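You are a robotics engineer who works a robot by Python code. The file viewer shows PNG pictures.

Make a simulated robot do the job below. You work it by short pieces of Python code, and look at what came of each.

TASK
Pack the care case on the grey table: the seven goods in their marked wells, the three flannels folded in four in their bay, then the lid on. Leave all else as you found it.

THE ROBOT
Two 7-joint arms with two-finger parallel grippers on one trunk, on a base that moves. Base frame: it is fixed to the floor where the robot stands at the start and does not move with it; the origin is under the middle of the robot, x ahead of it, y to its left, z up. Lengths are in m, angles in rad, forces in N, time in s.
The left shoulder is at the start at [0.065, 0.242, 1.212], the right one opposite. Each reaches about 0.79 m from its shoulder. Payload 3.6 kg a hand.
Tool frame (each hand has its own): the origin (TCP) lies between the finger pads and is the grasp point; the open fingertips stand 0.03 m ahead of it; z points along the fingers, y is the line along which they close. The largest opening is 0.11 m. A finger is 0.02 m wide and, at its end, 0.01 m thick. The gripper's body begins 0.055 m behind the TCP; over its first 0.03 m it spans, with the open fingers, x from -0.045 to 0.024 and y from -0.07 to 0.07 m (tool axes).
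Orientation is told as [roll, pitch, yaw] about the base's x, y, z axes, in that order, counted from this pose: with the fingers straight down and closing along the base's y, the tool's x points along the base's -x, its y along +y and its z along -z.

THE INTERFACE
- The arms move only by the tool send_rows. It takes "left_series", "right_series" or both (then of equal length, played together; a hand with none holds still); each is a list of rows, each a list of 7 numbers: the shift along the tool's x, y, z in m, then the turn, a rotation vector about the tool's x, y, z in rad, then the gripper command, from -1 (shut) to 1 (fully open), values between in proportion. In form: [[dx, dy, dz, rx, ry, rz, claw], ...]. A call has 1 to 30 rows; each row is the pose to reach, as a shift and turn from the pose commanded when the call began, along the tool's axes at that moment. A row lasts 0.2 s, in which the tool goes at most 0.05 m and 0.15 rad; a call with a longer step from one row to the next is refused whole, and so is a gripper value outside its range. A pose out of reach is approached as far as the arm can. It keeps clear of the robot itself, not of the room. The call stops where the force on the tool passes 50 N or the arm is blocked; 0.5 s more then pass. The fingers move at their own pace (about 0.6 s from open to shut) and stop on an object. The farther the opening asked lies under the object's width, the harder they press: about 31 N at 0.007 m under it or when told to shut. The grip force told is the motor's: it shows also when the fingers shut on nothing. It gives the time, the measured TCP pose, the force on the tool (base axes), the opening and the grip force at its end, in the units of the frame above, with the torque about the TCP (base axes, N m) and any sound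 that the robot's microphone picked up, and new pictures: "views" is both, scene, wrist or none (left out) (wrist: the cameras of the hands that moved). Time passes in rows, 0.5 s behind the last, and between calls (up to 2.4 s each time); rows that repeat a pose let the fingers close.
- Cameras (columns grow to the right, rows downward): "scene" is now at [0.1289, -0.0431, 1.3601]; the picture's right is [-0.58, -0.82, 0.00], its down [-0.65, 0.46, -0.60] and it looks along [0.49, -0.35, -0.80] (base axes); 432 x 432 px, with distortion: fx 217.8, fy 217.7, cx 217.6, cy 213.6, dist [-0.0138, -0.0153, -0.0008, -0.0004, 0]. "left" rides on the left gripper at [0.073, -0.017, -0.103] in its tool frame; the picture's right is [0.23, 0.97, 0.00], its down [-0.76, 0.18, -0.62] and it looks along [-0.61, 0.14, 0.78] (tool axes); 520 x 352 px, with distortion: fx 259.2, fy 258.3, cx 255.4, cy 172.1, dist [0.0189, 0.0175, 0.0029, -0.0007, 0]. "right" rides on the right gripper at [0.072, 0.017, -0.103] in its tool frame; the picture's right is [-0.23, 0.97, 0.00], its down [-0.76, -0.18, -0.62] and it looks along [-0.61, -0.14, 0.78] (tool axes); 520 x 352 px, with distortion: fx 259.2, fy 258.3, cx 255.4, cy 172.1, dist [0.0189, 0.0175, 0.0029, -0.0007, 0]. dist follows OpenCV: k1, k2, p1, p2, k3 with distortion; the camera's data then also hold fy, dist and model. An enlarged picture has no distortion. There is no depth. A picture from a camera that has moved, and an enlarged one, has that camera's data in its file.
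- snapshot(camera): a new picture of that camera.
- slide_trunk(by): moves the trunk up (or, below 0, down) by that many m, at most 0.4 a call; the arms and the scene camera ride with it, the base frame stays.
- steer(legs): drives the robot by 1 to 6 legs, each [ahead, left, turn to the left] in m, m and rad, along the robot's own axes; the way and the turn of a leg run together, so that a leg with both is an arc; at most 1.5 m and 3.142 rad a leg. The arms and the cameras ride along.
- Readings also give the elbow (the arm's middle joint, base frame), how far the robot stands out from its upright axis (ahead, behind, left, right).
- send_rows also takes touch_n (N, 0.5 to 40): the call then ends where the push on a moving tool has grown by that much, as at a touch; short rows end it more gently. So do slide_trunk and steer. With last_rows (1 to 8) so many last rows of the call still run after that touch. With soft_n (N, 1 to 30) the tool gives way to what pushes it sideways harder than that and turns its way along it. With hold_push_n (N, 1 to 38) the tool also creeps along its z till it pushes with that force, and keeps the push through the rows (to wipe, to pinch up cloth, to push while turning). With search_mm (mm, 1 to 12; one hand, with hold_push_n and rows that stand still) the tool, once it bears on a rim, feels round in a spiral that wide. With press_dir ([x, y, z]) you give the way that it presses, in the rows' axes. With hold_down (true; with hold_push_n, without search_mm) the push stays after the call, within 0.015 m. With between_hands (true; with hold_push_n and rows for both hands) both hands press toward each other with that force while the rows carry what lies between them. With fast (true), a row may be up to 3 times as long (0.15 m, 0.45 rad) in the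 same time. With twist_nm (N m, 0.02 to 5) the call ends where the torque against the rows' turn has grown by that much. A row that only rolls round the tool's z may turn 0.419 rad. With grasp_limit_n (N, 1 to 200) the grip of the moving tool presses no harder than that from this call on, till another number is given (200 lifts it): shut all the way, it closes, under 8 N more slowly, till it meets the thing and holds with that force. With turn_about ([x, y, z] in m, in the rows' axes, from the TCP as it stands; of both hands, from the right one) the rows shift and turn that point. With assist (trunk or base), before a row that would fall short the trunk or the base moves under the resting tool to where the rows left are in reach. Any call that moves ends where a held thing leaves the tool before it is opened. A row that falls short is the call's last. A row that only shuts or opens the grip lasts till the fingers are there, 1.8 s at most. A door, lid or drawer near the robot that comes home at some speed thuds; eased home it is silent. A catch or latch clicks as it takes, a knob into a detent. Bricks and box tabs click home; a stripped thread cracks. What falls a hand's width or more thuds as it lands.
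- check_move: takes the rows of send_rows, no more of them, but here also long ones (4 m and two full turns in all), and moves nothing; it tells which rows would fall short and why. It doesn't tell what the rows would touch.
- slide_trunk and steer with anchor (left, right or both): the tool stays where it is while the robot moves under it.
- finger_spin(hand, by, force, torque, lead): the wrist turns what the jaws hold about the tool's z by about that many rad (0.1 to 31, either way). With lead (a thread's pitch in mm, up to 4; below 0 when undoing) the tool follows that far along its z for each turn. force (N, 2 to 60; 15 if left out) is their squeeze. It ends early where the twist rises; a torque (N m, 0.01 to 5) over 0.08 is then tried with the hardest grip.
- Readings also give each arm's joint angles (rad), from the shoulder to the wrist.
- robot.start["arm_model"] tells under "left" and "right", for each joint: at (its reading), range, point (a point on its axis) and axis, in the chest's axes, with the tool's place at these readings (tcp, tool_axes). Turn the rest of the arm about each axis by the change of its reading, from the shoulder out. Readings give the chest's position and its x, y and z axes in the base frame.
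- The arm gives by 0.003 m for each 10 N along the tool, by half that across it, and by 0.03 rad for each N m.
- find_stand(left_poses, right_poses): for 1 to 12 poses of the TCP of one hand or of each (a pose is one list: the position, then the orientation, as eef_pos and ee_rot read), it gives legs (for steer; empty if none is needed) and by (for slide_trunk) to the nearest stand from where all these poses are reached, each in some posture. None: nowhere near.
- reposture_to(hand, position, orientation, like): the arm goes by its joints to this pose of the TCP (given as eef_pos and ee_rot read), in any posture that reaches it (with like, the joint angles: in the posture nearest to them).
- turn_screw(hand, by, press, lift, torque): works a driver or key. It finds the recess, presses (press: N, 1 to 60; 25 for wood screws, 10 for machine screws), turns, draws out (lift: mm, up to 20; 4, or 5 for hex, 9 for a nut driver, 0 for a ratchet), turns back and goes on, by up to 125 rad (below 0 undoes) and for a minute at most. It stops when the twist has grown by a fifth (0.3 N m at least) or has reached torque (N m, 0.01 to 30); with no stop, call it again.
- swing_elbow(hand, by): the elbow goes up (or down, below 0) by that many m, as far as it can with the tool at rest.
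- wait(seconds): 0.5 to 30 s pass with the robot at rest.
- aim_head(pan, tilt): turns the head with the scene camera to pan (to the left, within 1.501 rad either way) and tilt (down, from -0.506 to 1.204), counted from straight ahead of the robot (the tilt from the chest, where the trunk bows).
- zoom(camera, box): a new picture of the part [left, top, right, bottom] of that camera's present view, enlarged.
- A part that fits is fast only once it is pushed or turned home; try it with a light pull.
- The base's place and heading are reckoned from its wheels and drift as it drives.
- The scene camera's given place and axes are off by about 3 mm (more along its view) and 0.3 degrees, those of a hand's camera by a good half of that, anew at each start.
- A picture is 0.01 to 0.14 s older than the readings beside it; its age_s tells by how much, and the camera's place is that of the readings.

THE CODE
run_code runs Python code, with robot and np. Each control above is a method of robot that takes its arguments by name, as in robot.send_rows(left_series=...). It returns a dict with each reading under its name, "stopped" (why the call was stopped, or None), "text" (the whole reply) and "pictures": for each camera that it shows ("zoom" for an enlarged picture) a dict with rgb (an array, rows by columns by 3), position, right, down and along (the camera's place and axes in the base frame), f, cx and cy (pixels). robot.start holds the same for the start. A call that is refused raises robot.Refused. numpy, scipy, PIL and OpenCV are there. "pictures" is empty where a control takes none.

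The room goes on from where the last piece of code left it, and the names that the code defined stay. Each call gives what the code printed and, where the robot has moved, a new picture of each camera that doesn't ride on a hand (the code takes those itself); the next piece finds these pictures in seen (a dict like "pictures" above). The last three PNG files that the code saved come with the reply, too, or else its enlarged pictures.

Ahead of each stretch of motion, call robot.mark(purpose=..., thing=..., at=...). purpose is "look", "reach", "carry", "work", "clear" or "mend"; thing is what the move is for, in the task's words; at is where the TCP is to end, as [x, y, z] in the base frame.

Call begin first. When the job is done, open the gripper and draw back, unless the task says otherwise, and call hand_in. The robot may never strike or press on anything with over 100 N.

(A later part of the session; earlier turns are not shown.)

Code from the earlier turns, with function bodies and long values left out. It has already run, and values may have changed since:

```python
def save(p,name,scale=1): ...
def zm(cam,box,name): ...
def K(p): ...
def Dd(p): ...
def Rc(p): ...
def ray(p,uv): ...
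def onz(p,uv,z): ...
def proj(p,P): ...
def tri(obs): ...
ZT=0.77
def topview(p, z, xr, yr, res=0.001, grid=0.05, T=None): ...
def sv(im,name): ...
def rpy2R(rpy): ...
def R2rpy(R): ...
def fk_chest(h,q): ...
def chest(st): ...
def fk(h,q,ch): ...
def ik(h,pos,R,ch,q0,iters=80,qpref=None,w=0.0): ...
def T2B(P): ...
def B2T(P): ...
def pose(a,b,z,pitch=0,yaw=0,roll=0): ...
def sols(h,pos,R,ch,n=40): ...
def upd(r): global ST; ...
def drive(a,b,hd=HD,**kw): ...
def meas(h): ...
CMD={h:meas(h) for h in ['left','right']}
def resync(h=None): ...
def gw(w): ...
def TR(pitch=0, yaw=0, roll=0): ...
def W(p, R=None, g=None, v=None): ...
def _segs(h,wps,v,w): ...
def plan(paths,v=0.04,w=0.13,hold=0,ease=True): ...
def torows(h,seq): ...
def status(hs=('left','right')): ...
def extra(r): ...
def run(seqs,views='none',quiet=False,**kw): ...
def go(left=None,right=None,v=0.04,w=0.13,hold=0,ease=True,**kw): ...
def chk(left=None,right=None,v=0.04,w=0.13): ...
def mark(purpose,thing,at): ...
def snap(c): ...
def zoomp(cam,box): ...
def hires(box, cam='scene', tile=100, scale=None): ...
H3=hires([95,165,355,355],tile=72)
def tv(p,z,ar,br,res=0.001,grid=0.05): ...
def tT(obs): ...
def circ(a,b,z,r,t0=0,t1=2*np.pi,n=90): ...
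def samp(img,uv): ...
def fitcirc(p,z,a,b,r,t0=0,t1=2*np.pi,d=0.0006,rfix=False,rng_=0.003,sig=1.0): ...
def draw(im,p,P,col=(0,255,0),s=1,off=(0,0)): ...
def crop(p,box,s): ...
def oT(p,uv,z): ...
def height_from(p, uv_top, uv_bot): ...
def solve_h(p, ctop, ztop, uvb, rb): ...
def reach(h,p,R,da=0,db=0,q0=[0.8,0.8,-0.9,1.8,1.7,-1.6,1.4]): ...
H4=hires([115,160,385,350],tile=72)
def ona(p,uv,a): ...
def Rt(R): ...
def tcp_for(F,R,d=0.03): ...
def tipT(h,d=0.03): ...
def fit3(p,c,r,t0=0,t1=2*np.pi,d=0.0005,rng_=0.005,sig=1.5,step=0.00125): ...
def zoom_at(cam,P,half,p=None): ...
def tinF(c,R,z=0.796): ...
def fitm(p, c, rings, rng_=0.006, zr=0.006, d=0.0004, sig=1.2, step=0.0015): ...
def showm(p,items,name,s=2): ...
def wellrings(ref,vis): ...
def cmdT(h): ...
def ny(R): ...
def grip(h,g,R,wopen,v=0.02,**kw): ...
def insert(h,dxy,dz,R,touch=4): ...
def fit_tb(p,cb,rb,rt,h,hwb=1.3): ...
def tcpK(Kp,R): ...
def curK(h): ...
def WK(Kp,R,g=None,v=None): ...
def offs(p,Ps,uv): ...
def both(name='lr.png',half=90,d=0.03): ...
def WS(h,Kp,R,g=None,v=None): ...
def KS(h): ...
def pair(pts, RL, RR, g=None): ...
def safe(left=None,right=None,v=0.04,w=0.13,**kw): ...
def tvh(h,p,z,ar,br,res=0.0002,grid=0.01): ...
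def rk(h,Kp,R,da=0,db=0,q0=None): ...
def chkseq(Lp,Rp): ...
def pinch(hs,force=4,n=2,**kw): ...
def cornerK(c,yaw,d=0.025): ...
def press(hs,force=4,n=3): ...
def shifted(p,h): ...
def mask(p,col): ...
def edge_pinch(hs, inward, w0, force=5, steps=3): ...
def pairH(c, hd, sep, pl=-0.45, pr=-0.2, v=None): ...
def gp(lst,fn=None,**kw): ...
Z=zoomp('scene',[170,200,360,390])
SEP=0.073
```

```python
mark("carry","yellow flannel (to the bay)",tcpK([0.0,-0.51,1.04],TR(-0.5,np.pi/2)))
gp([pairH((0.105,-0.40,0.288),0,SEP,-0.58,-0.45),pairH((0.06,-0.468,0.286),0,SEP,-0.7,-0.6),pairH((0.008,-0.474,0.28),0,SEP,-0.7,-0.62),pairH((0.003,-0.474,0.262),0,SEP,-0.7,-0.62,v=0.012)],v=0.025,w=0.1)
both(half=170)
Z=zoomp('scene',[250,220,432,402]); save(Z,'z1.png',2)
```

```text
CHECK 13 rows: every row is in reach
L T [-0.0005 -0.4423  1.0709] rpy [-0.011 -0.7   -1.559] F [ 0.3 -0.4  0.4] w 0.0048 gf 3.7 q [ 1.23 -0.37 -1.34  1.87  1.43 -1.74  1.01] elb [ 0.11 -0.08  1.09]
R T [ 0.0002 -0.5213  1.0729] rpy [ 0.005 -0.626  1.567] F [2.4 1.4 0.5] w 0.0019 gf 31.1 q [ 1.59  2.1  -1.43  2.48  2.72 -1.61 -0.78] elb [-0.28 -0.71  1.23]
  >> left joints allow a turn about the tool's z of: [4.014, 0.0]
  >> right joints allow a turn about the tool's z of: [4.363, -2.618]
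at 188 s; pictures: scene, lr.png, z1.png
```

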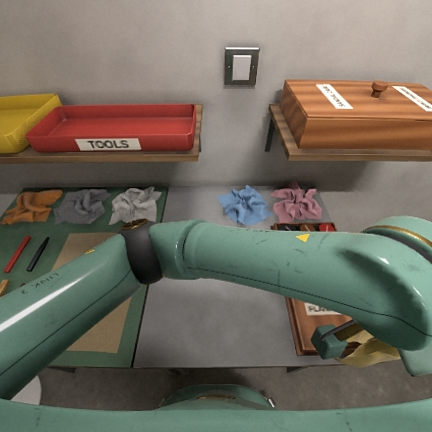

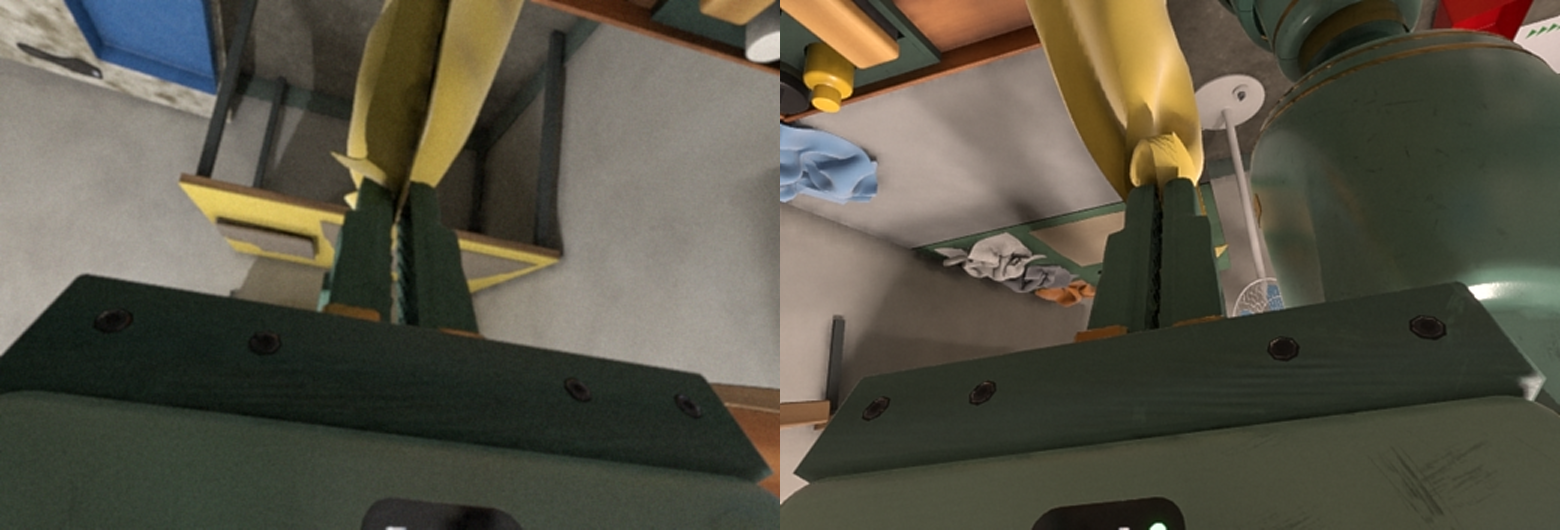

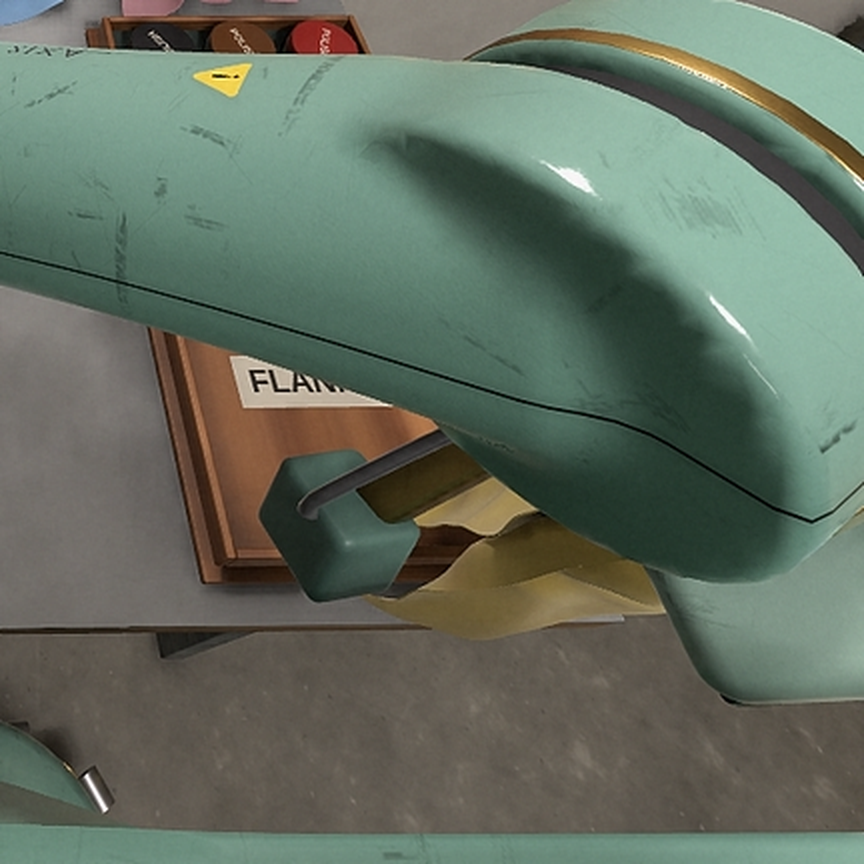

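```python
mark("work","yellow flannel (lay its lower half in the bay)",tcpK([0.172,-0.51,0.915],TR(-0.3,np.pi/2)))
gp([pairH((0.015,-0.474,0.25),0,SEP,-0.7,-0.6),pairH((0.09,-0.474,0.213),0,SEP,-0.66,-0.48),pairH((0.14,-0.474,0.172),0,SEP,-0.62,-0.38),pairH((0.172,-0.474,0.132),0,SEP,-0.58,-0.3)],v=0.022,w=0.1)
both(half=170)
Hs=hires([275,250,400,360],tile=72); save(Hs,'z1.png',1.3)
sv(tv(Hs,0.780,(0.0,0.24),(-0.60,-0.36),0.0003,0.02),'t2.png')
```

```text
CHECK 11 rows: every row is in reach
L T [ 0.1676 -0.4442  0.9407] rpy [-0.014 -0.578 -1.561] F [0.4 0.5 0.3] w 0.0048 gf 2.9 q [ 1.1  -0.3  -1.28  1.27  1.4  -1.45  0.25] elb [ 0.1  -0.06  1.05]
R T [ 0.1686 -0.5112  0.9445] rpy [ 0.002 -0.304  1.57 ] F [1.5 1.2 1.8] w 0.0019 gf 31.0 q [ 1.45  1.39 -1.59  2.08  2.05 -1.39 -0.54] elb [-0.06 -0.73  1.19]
  >> left joints allow a turn about the tool's z of: [3.142, -2.618]
  >> right joints allow a turn about the tool's z of: [3.491, -2.443]
at 191 s; pictures: scene, lr.png, z1.png, t2.png
```

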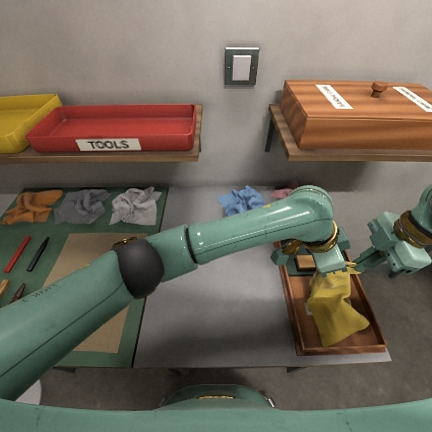

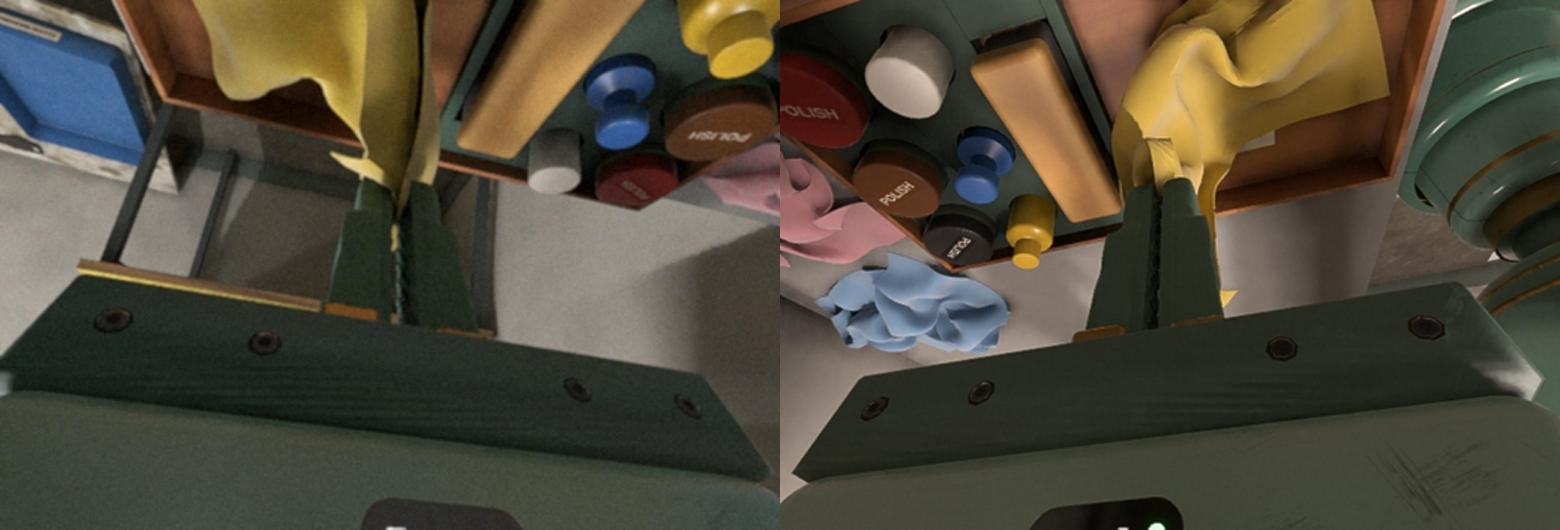

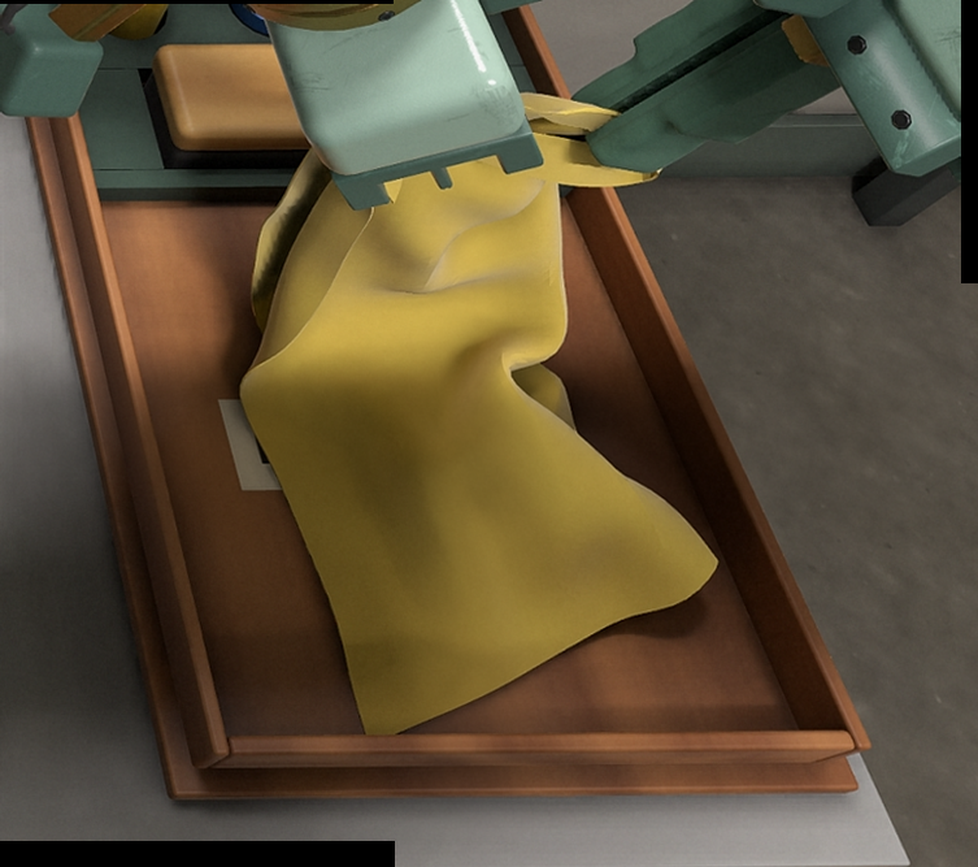

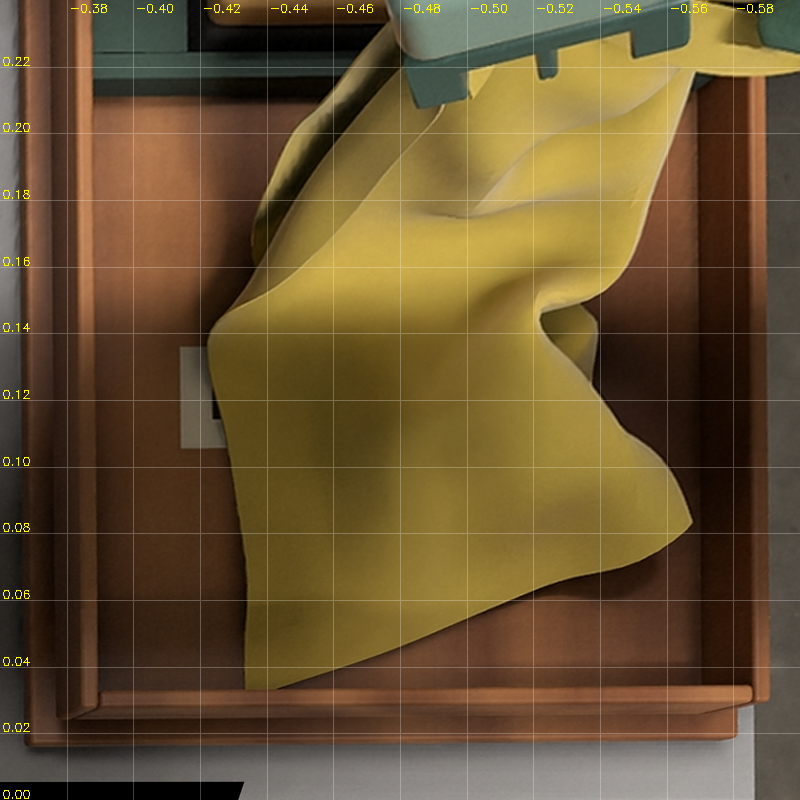

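```python
save(zoomp('right',[180,0,440,176]),'z1.png',2); save(zoomp('left',[90,0,350,176]),'z2.png',2)
save(zoomp('scene',[300,280,372,352]),'z3.png',2)
```

```text
at 191 s; pictures: z1.png, z2.png, z3.png
```

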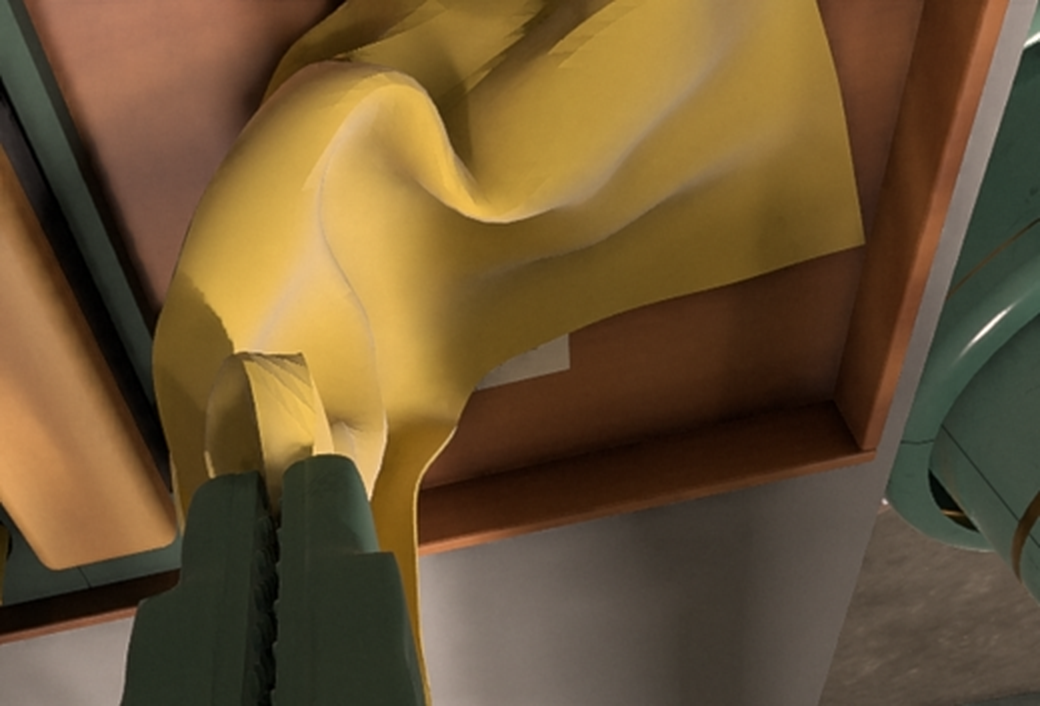

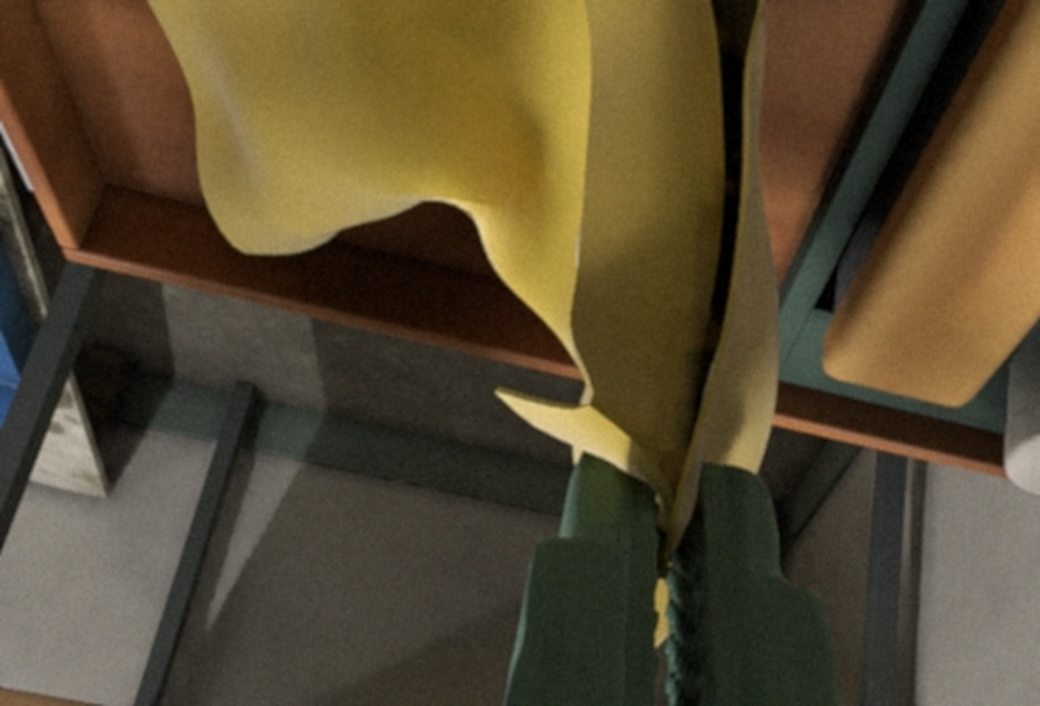

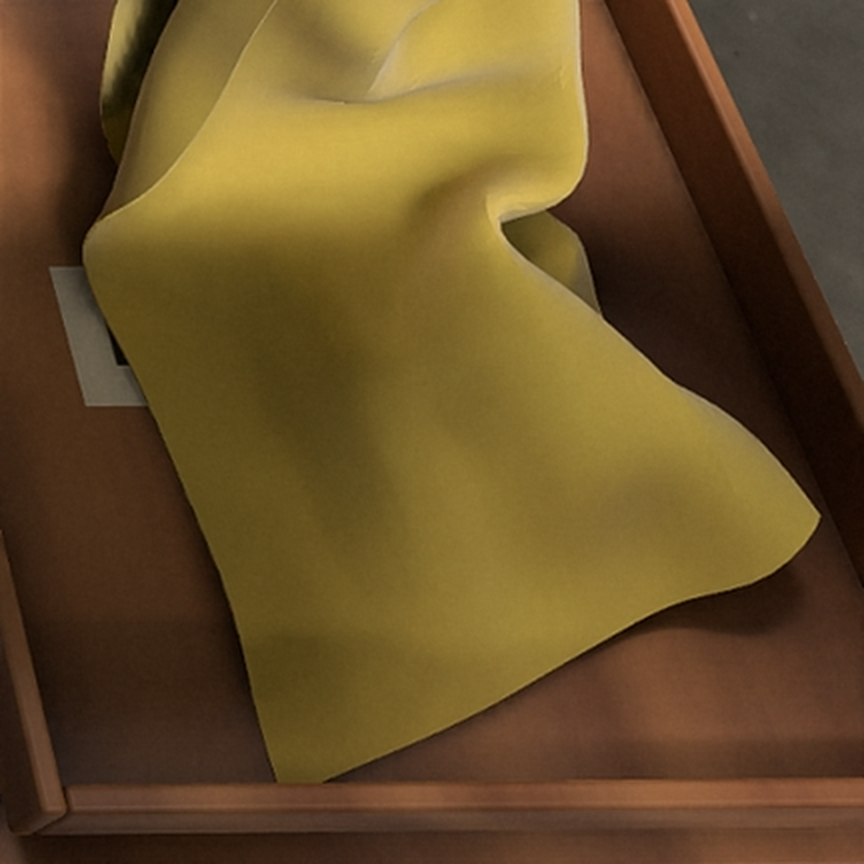

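```python
mark("work","yellow flannel (lay its lower half in the bay)",tcpK([0.228,-0.505,0.875],TR(-0.3,np.pi/2)))
gp([pairH((0.205,-0.470,0.115),0,SEP,-0.56,-0.28),pairH((0.228,-0.468,0.092),0,SEP,-0.55,-0.25)],v=0.016,w=0.1)
both(half=170)
Hs=hires([275,250,400,360],tile=72); save(Hs,'z1.png',1.3)
sv(tv(Hs,0.781,(0.0,0.24),(-0.60,-0.36),0.0003,0.02),'t2.png')
```

```text
CHECK 6 rows: every row is in reach
L T [ 0.223  -0.4392  0.9005] rpy [-0.009 -0.552 -1.563] F [0.3 0.5 0.1] w 0.0048 gf 3.9 q [ 1.11 -0.36 -1.23  0.95  1.41 -1.34 -0.05] elb [ 0.09 -0.08  1.06]
R T [ 0.2251 -0.5037  0.9053] rpy [-0.001 -0.255  1.569] F [1.1 1.4 1.9] w 0.0019 gf 30.6 q [ 1.4   1.18 -1.6   1.85  1.98 -1.37 -0.56] elb [-0.01 -0.71  1.17]
  >> left joints allow a turn about the tool's z of: [2.967, -2.967]
  >> right joints allow a turn about the tool's z of: [3.665, -2.443]
at 193 s; pictures: scene, lr.png, z1.png, t2.png
```

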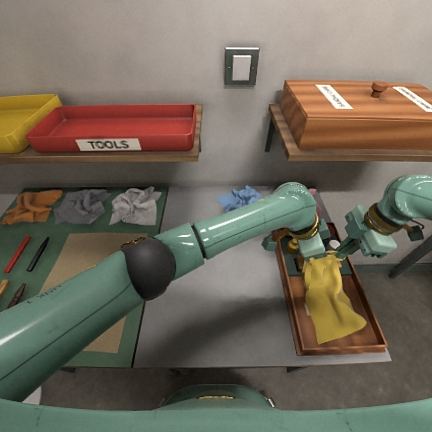

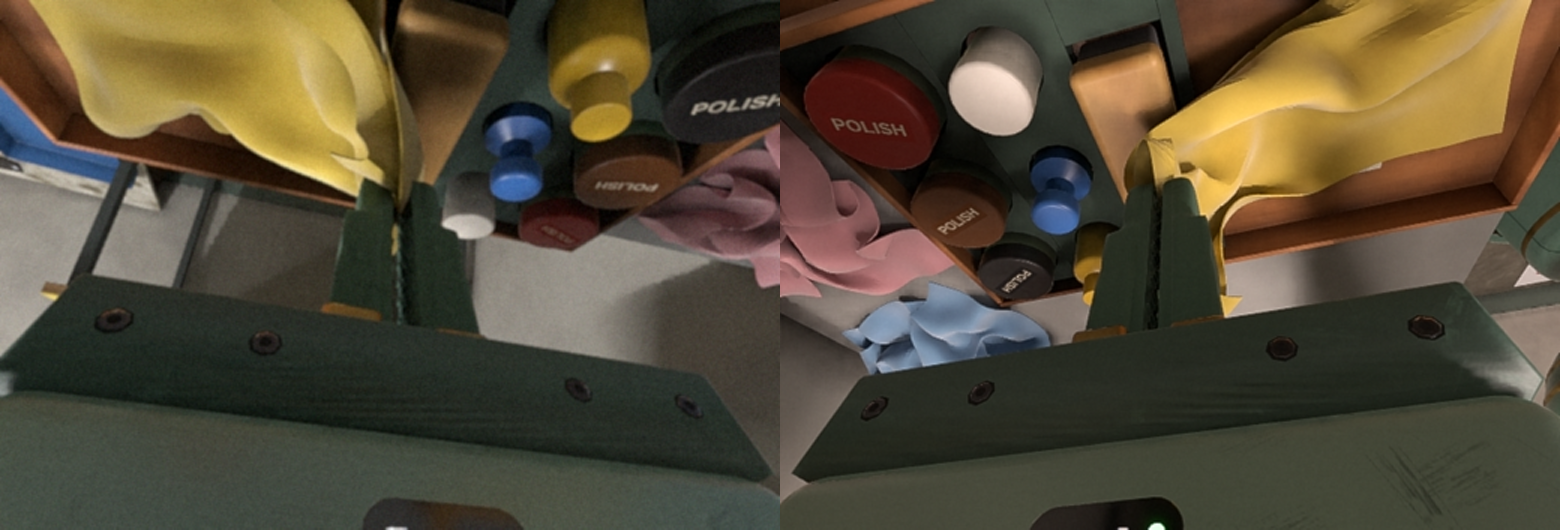

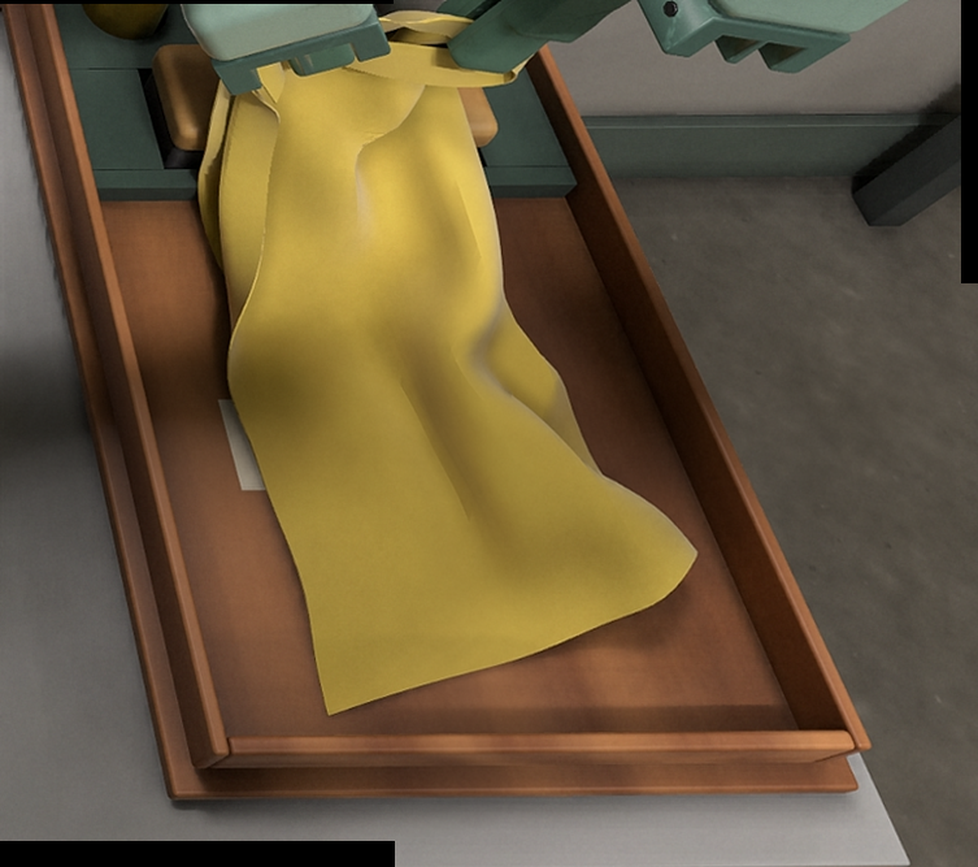

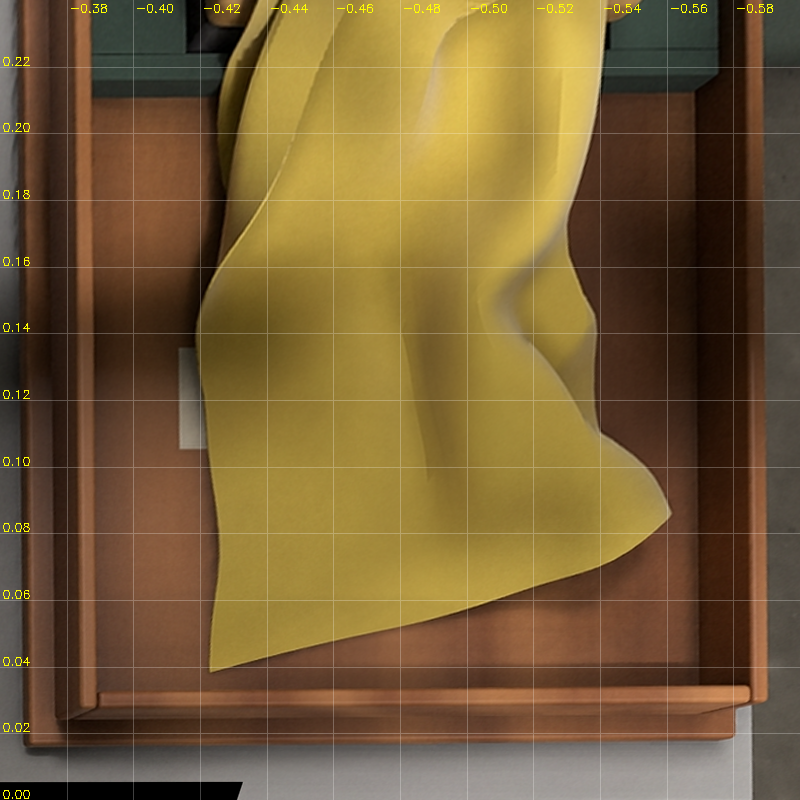

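```python
mark("work","yellow flannel (second fold)",tcpK([0.095,-0.503,0.80],TR(-0.25,np.pi/2+0.25)))
gp([pairH((0.185,-0.464,0.10),0.12,SEP,-0.55,-0.25),pairH((0.135,-0.464,0.08),0.2,SEP,-0.55,-0.22),pairH((0.102,-0.467,0.048),0.25,SEP,-0.55,-0.2),pairH((0.088,-0.469,0.022),0.25,SEP,-0.55,-0.18,v=0.012)],v=0.018,w=0.1)
both(half=130)
Hs=hires([275,250,400,360],tile=72); save(Hs,'z1.png',1.3)
```

```text
CHECK 13 rows: every row is in reach
L T [ 0.0719 -0.4419  0.8315] rpy [-0.005 -0.545 -1.313] F [0.3 0.8 0.3] w 0.0048 gf 3.9 q [ 0.82 -0.28 -1.54  1.41  0.91 -1.36  0.71] elb [ 0.04 -0.06  0.99]
R T [ 0.0933 -0.5007  0.8363] rpy [-0.007 -0.183  1.82 ] F [1.9 2.5 6. ] w 0.0019 gf 31.3 q [ 1.16  1.36 -1.69  2.19  1.55 -1.18 -0.62] elb [-0.07 -0.73  1.16]
  >> left joints allow a turn about the tool's z of: [4.014, -0.349]
  >> right joints allow a turn about the tool's z of: [3.491, -2.269]
at 196 s; pictures: scene, lr.png, z1.png
```

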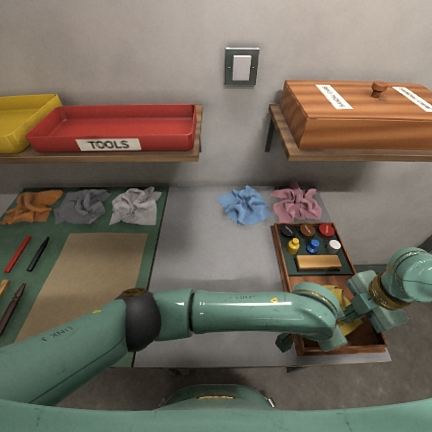

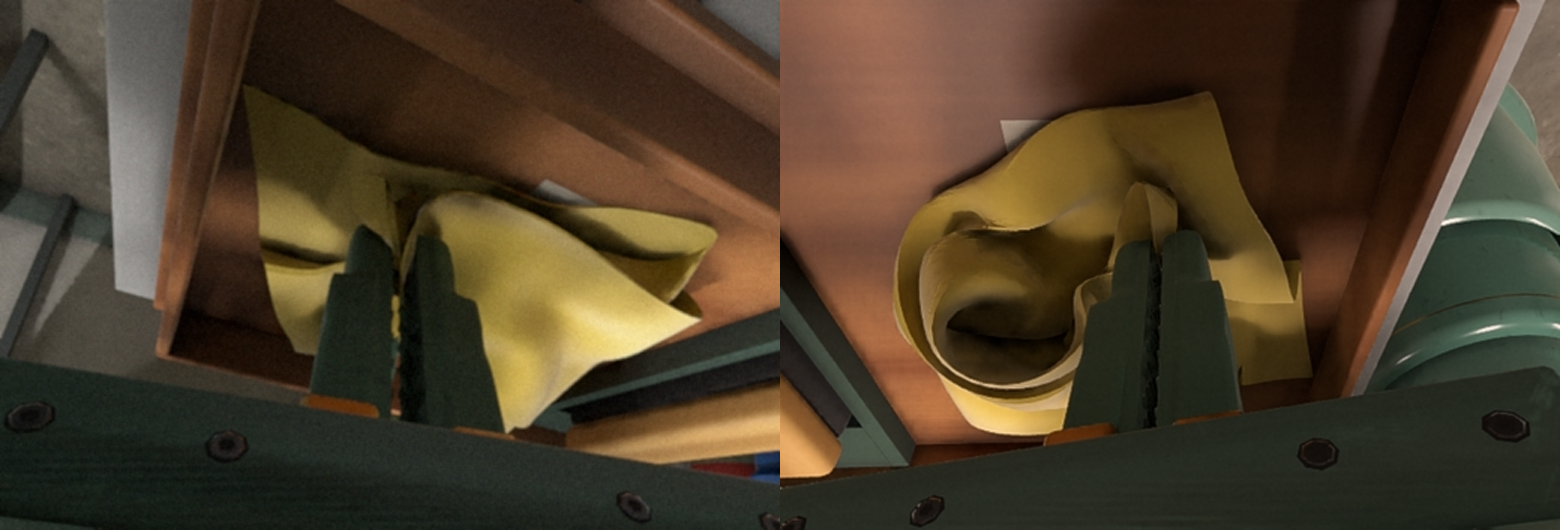

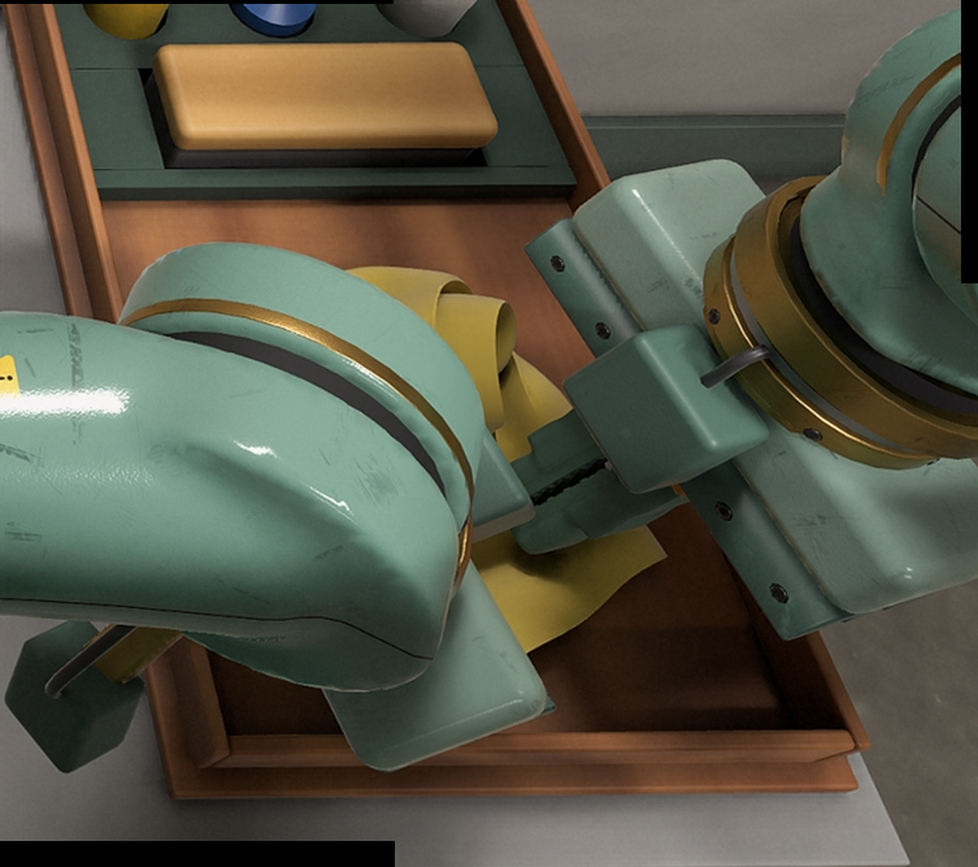

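```python
mark("work","yellow flannel (second fold)",tcpK([0.08,-0.50,0.80],TR(-0.18,np.pi/2+0.3)))
gp([pairH((0.068,-0.466,0.022),0.36,SEP,-0.55,-0.18)],v=0.008,w=0.05,fn=go)
kl,kr=KS('left'),KS('right'); Rl,Rr=CMD['left'][1],CMD['right'][1]
mark("clear","yellow flannel",tcpK([0.09,-0.56,0.90],Rr))
u=np.array([np.cos(0.36),np.sin(0.36),0])
go(left=[WS('left',kl-0.008*u,Rl,gw(0.026))],right=[WS('right',kr-0.008*u,Rr,gw(0.026))],ease=False,quiet=True)
safe(left=[WS('left',kl-0.008*u+[0,0.004,0.035],Rl,v=0.018),WS('left',[0.10,-0.33,ZT+0.10],TR(-0.5,-1.1)),WS('left',[0.13,-0.16,ZT+0.10],TR(-0.45,-0.9))],
     right=[WS('right',kr-0.008*u+[0,-0.003,0.035],Rr,v=0.018),WS('right',[0.10,-0.54,ZT+0.10],TR(-0.2,1.7)),WS('right',[0.12,-0.56,ZT+0.12],TR(-0.2,1.57))],v=0.035)
Hs=hires([275,250,400,360],tile=72); save(Hs,'z1.png',1.3)
sv(tv(Hs,0.785,(0.0,0.24),(-0.60,-0.36),0.0003,0.02),'t2.png')
save(snap('right'),'r.png',2)
```

```text
L T [ 0.0471 -0.4402  0.832 ] rpy [-0.009 -0.547 -1.199] F [ 0.4 -0.   0.2] w 0.0048 gf 3.7 q [ 0.75 -0.28 -1.56  1.48  0.81 -1.47  0.92] elb [ 0.02 -0.06  0.97]
R T [ 0.0767 -0.4967  0.8356] rpy [ 0.    -0.187  1.925] F [1.6 1.9 2.5] w 0.0019 gf 30.8 q [ 1.14  1.37 -1.7   2.23  1.54 -1.2  -0.69] elb [-0.07 -0.73  1.16]
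  >> left joints allow a turn about the tool's z of: [4.363, 0.0]
  >> right joints allow a turn about the tool's z of: [3.665, -2.269]
  >> left joints allow a turn about the tool's z of: [4.363, 0.0]
  >> right joints allow a turn about the tool's z of: [3.665, -2.269]
CHECK 12 rows: every row is in reach
L T [ 0.1218 -0.1717  0.9107] rpy [-0.004 -0.447 -0.894] F [ 0.2  0.4 -0.1] w 0.0256 gf 0.1 q [ 0.85  0.46 -1.27  2.3   1.24 -1.93  1.27] elb [0.05 0.17 1.  ]
R T [ 0.1175 -0.5573  0.9334] rpy [ 0.002 -0.208  1.572] F [1.  1.5 1.8] w 0.0259 gf 0.2 q [ 1.31  1.58 -1.51  2.2   1.95 -1.4  -0.58] elb [-0.12 -0.74  1.2 ]
  >> left joints allow a turn about the tool's z of: [5.411, -2.269]
  >> right joints allow a turn about the tool's z of: [3.491, -2.443]
at 201 s; pictures: scene, z1.png, t2.png, r.png
```

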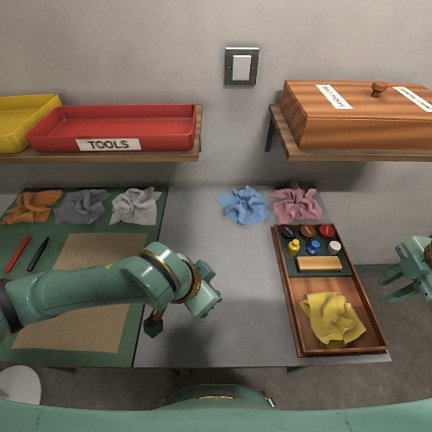

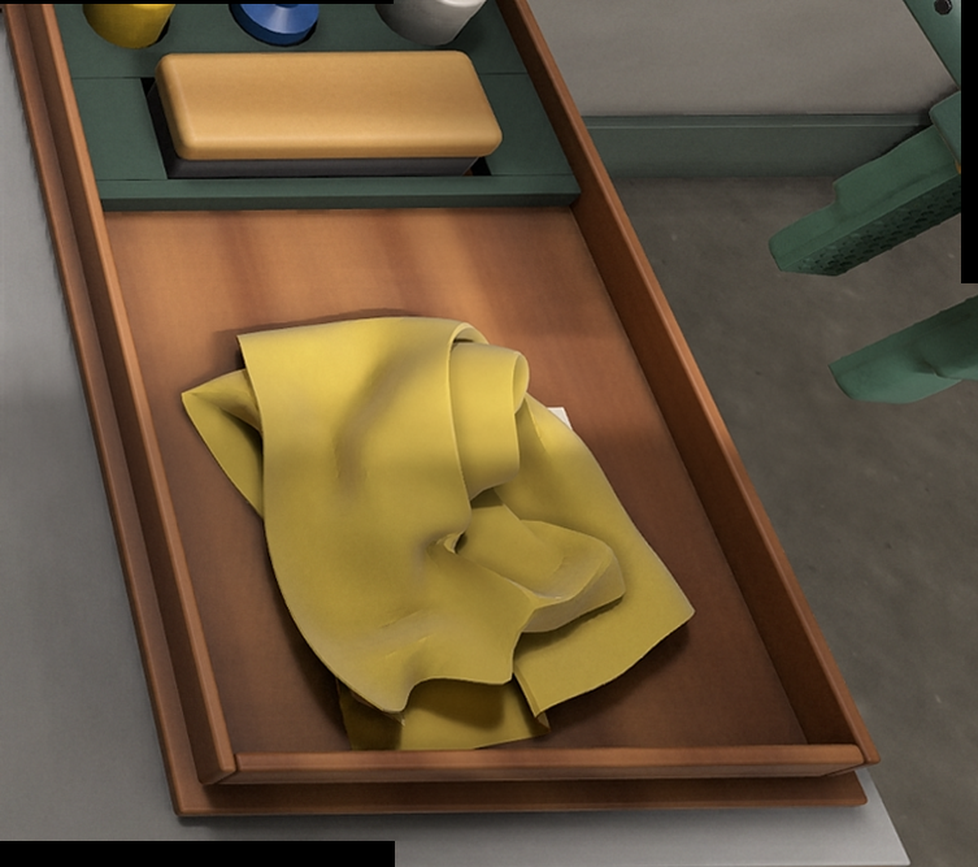

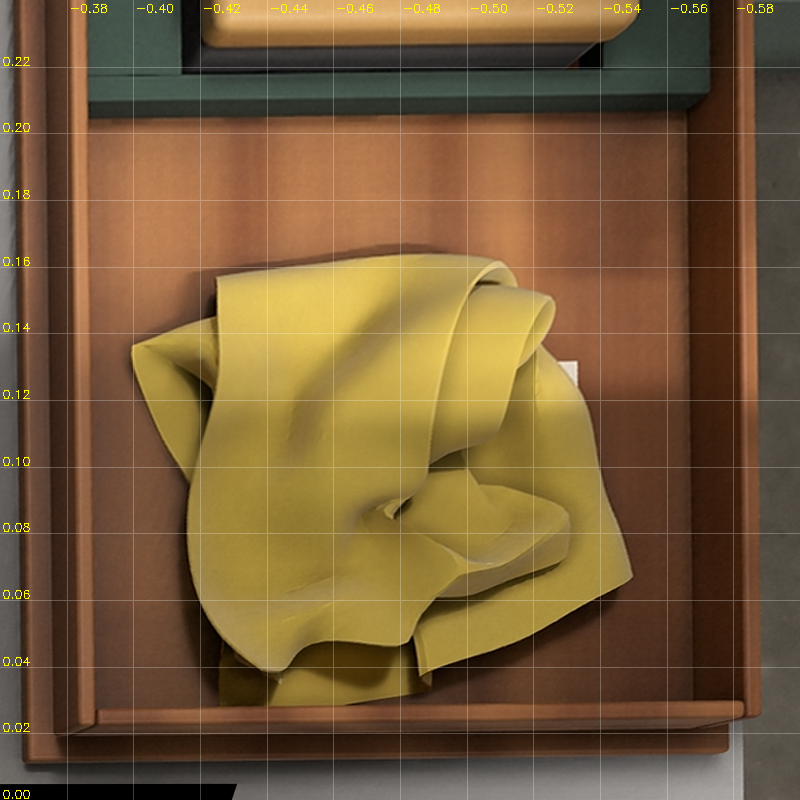

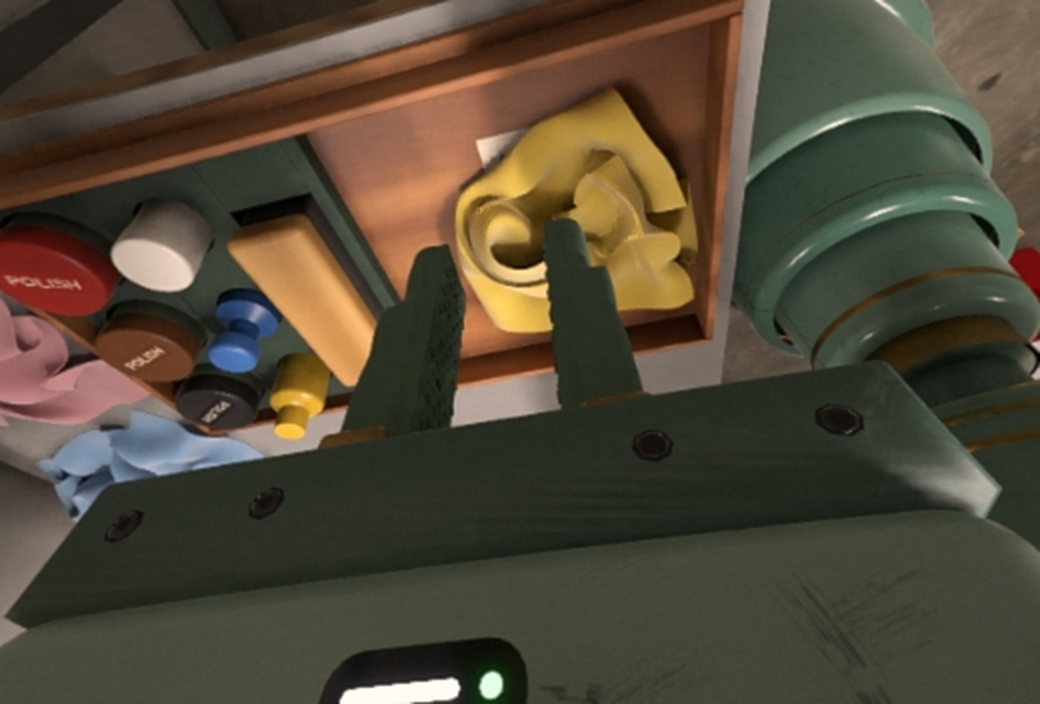

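```python
Zs=zoomp('scene',[298,284,370,356]); save(Zs,'z1.png',2.5)
Zr=zoomp('right',[215,30,385,180]); save(Zr,'z2.png',2.5)
HB=hires([205,172,335,235],tile=72); save(HB,'z3.png',1.8)
```

```text
at 201 s; pictures: z1.png, z2.png, z3.png
```

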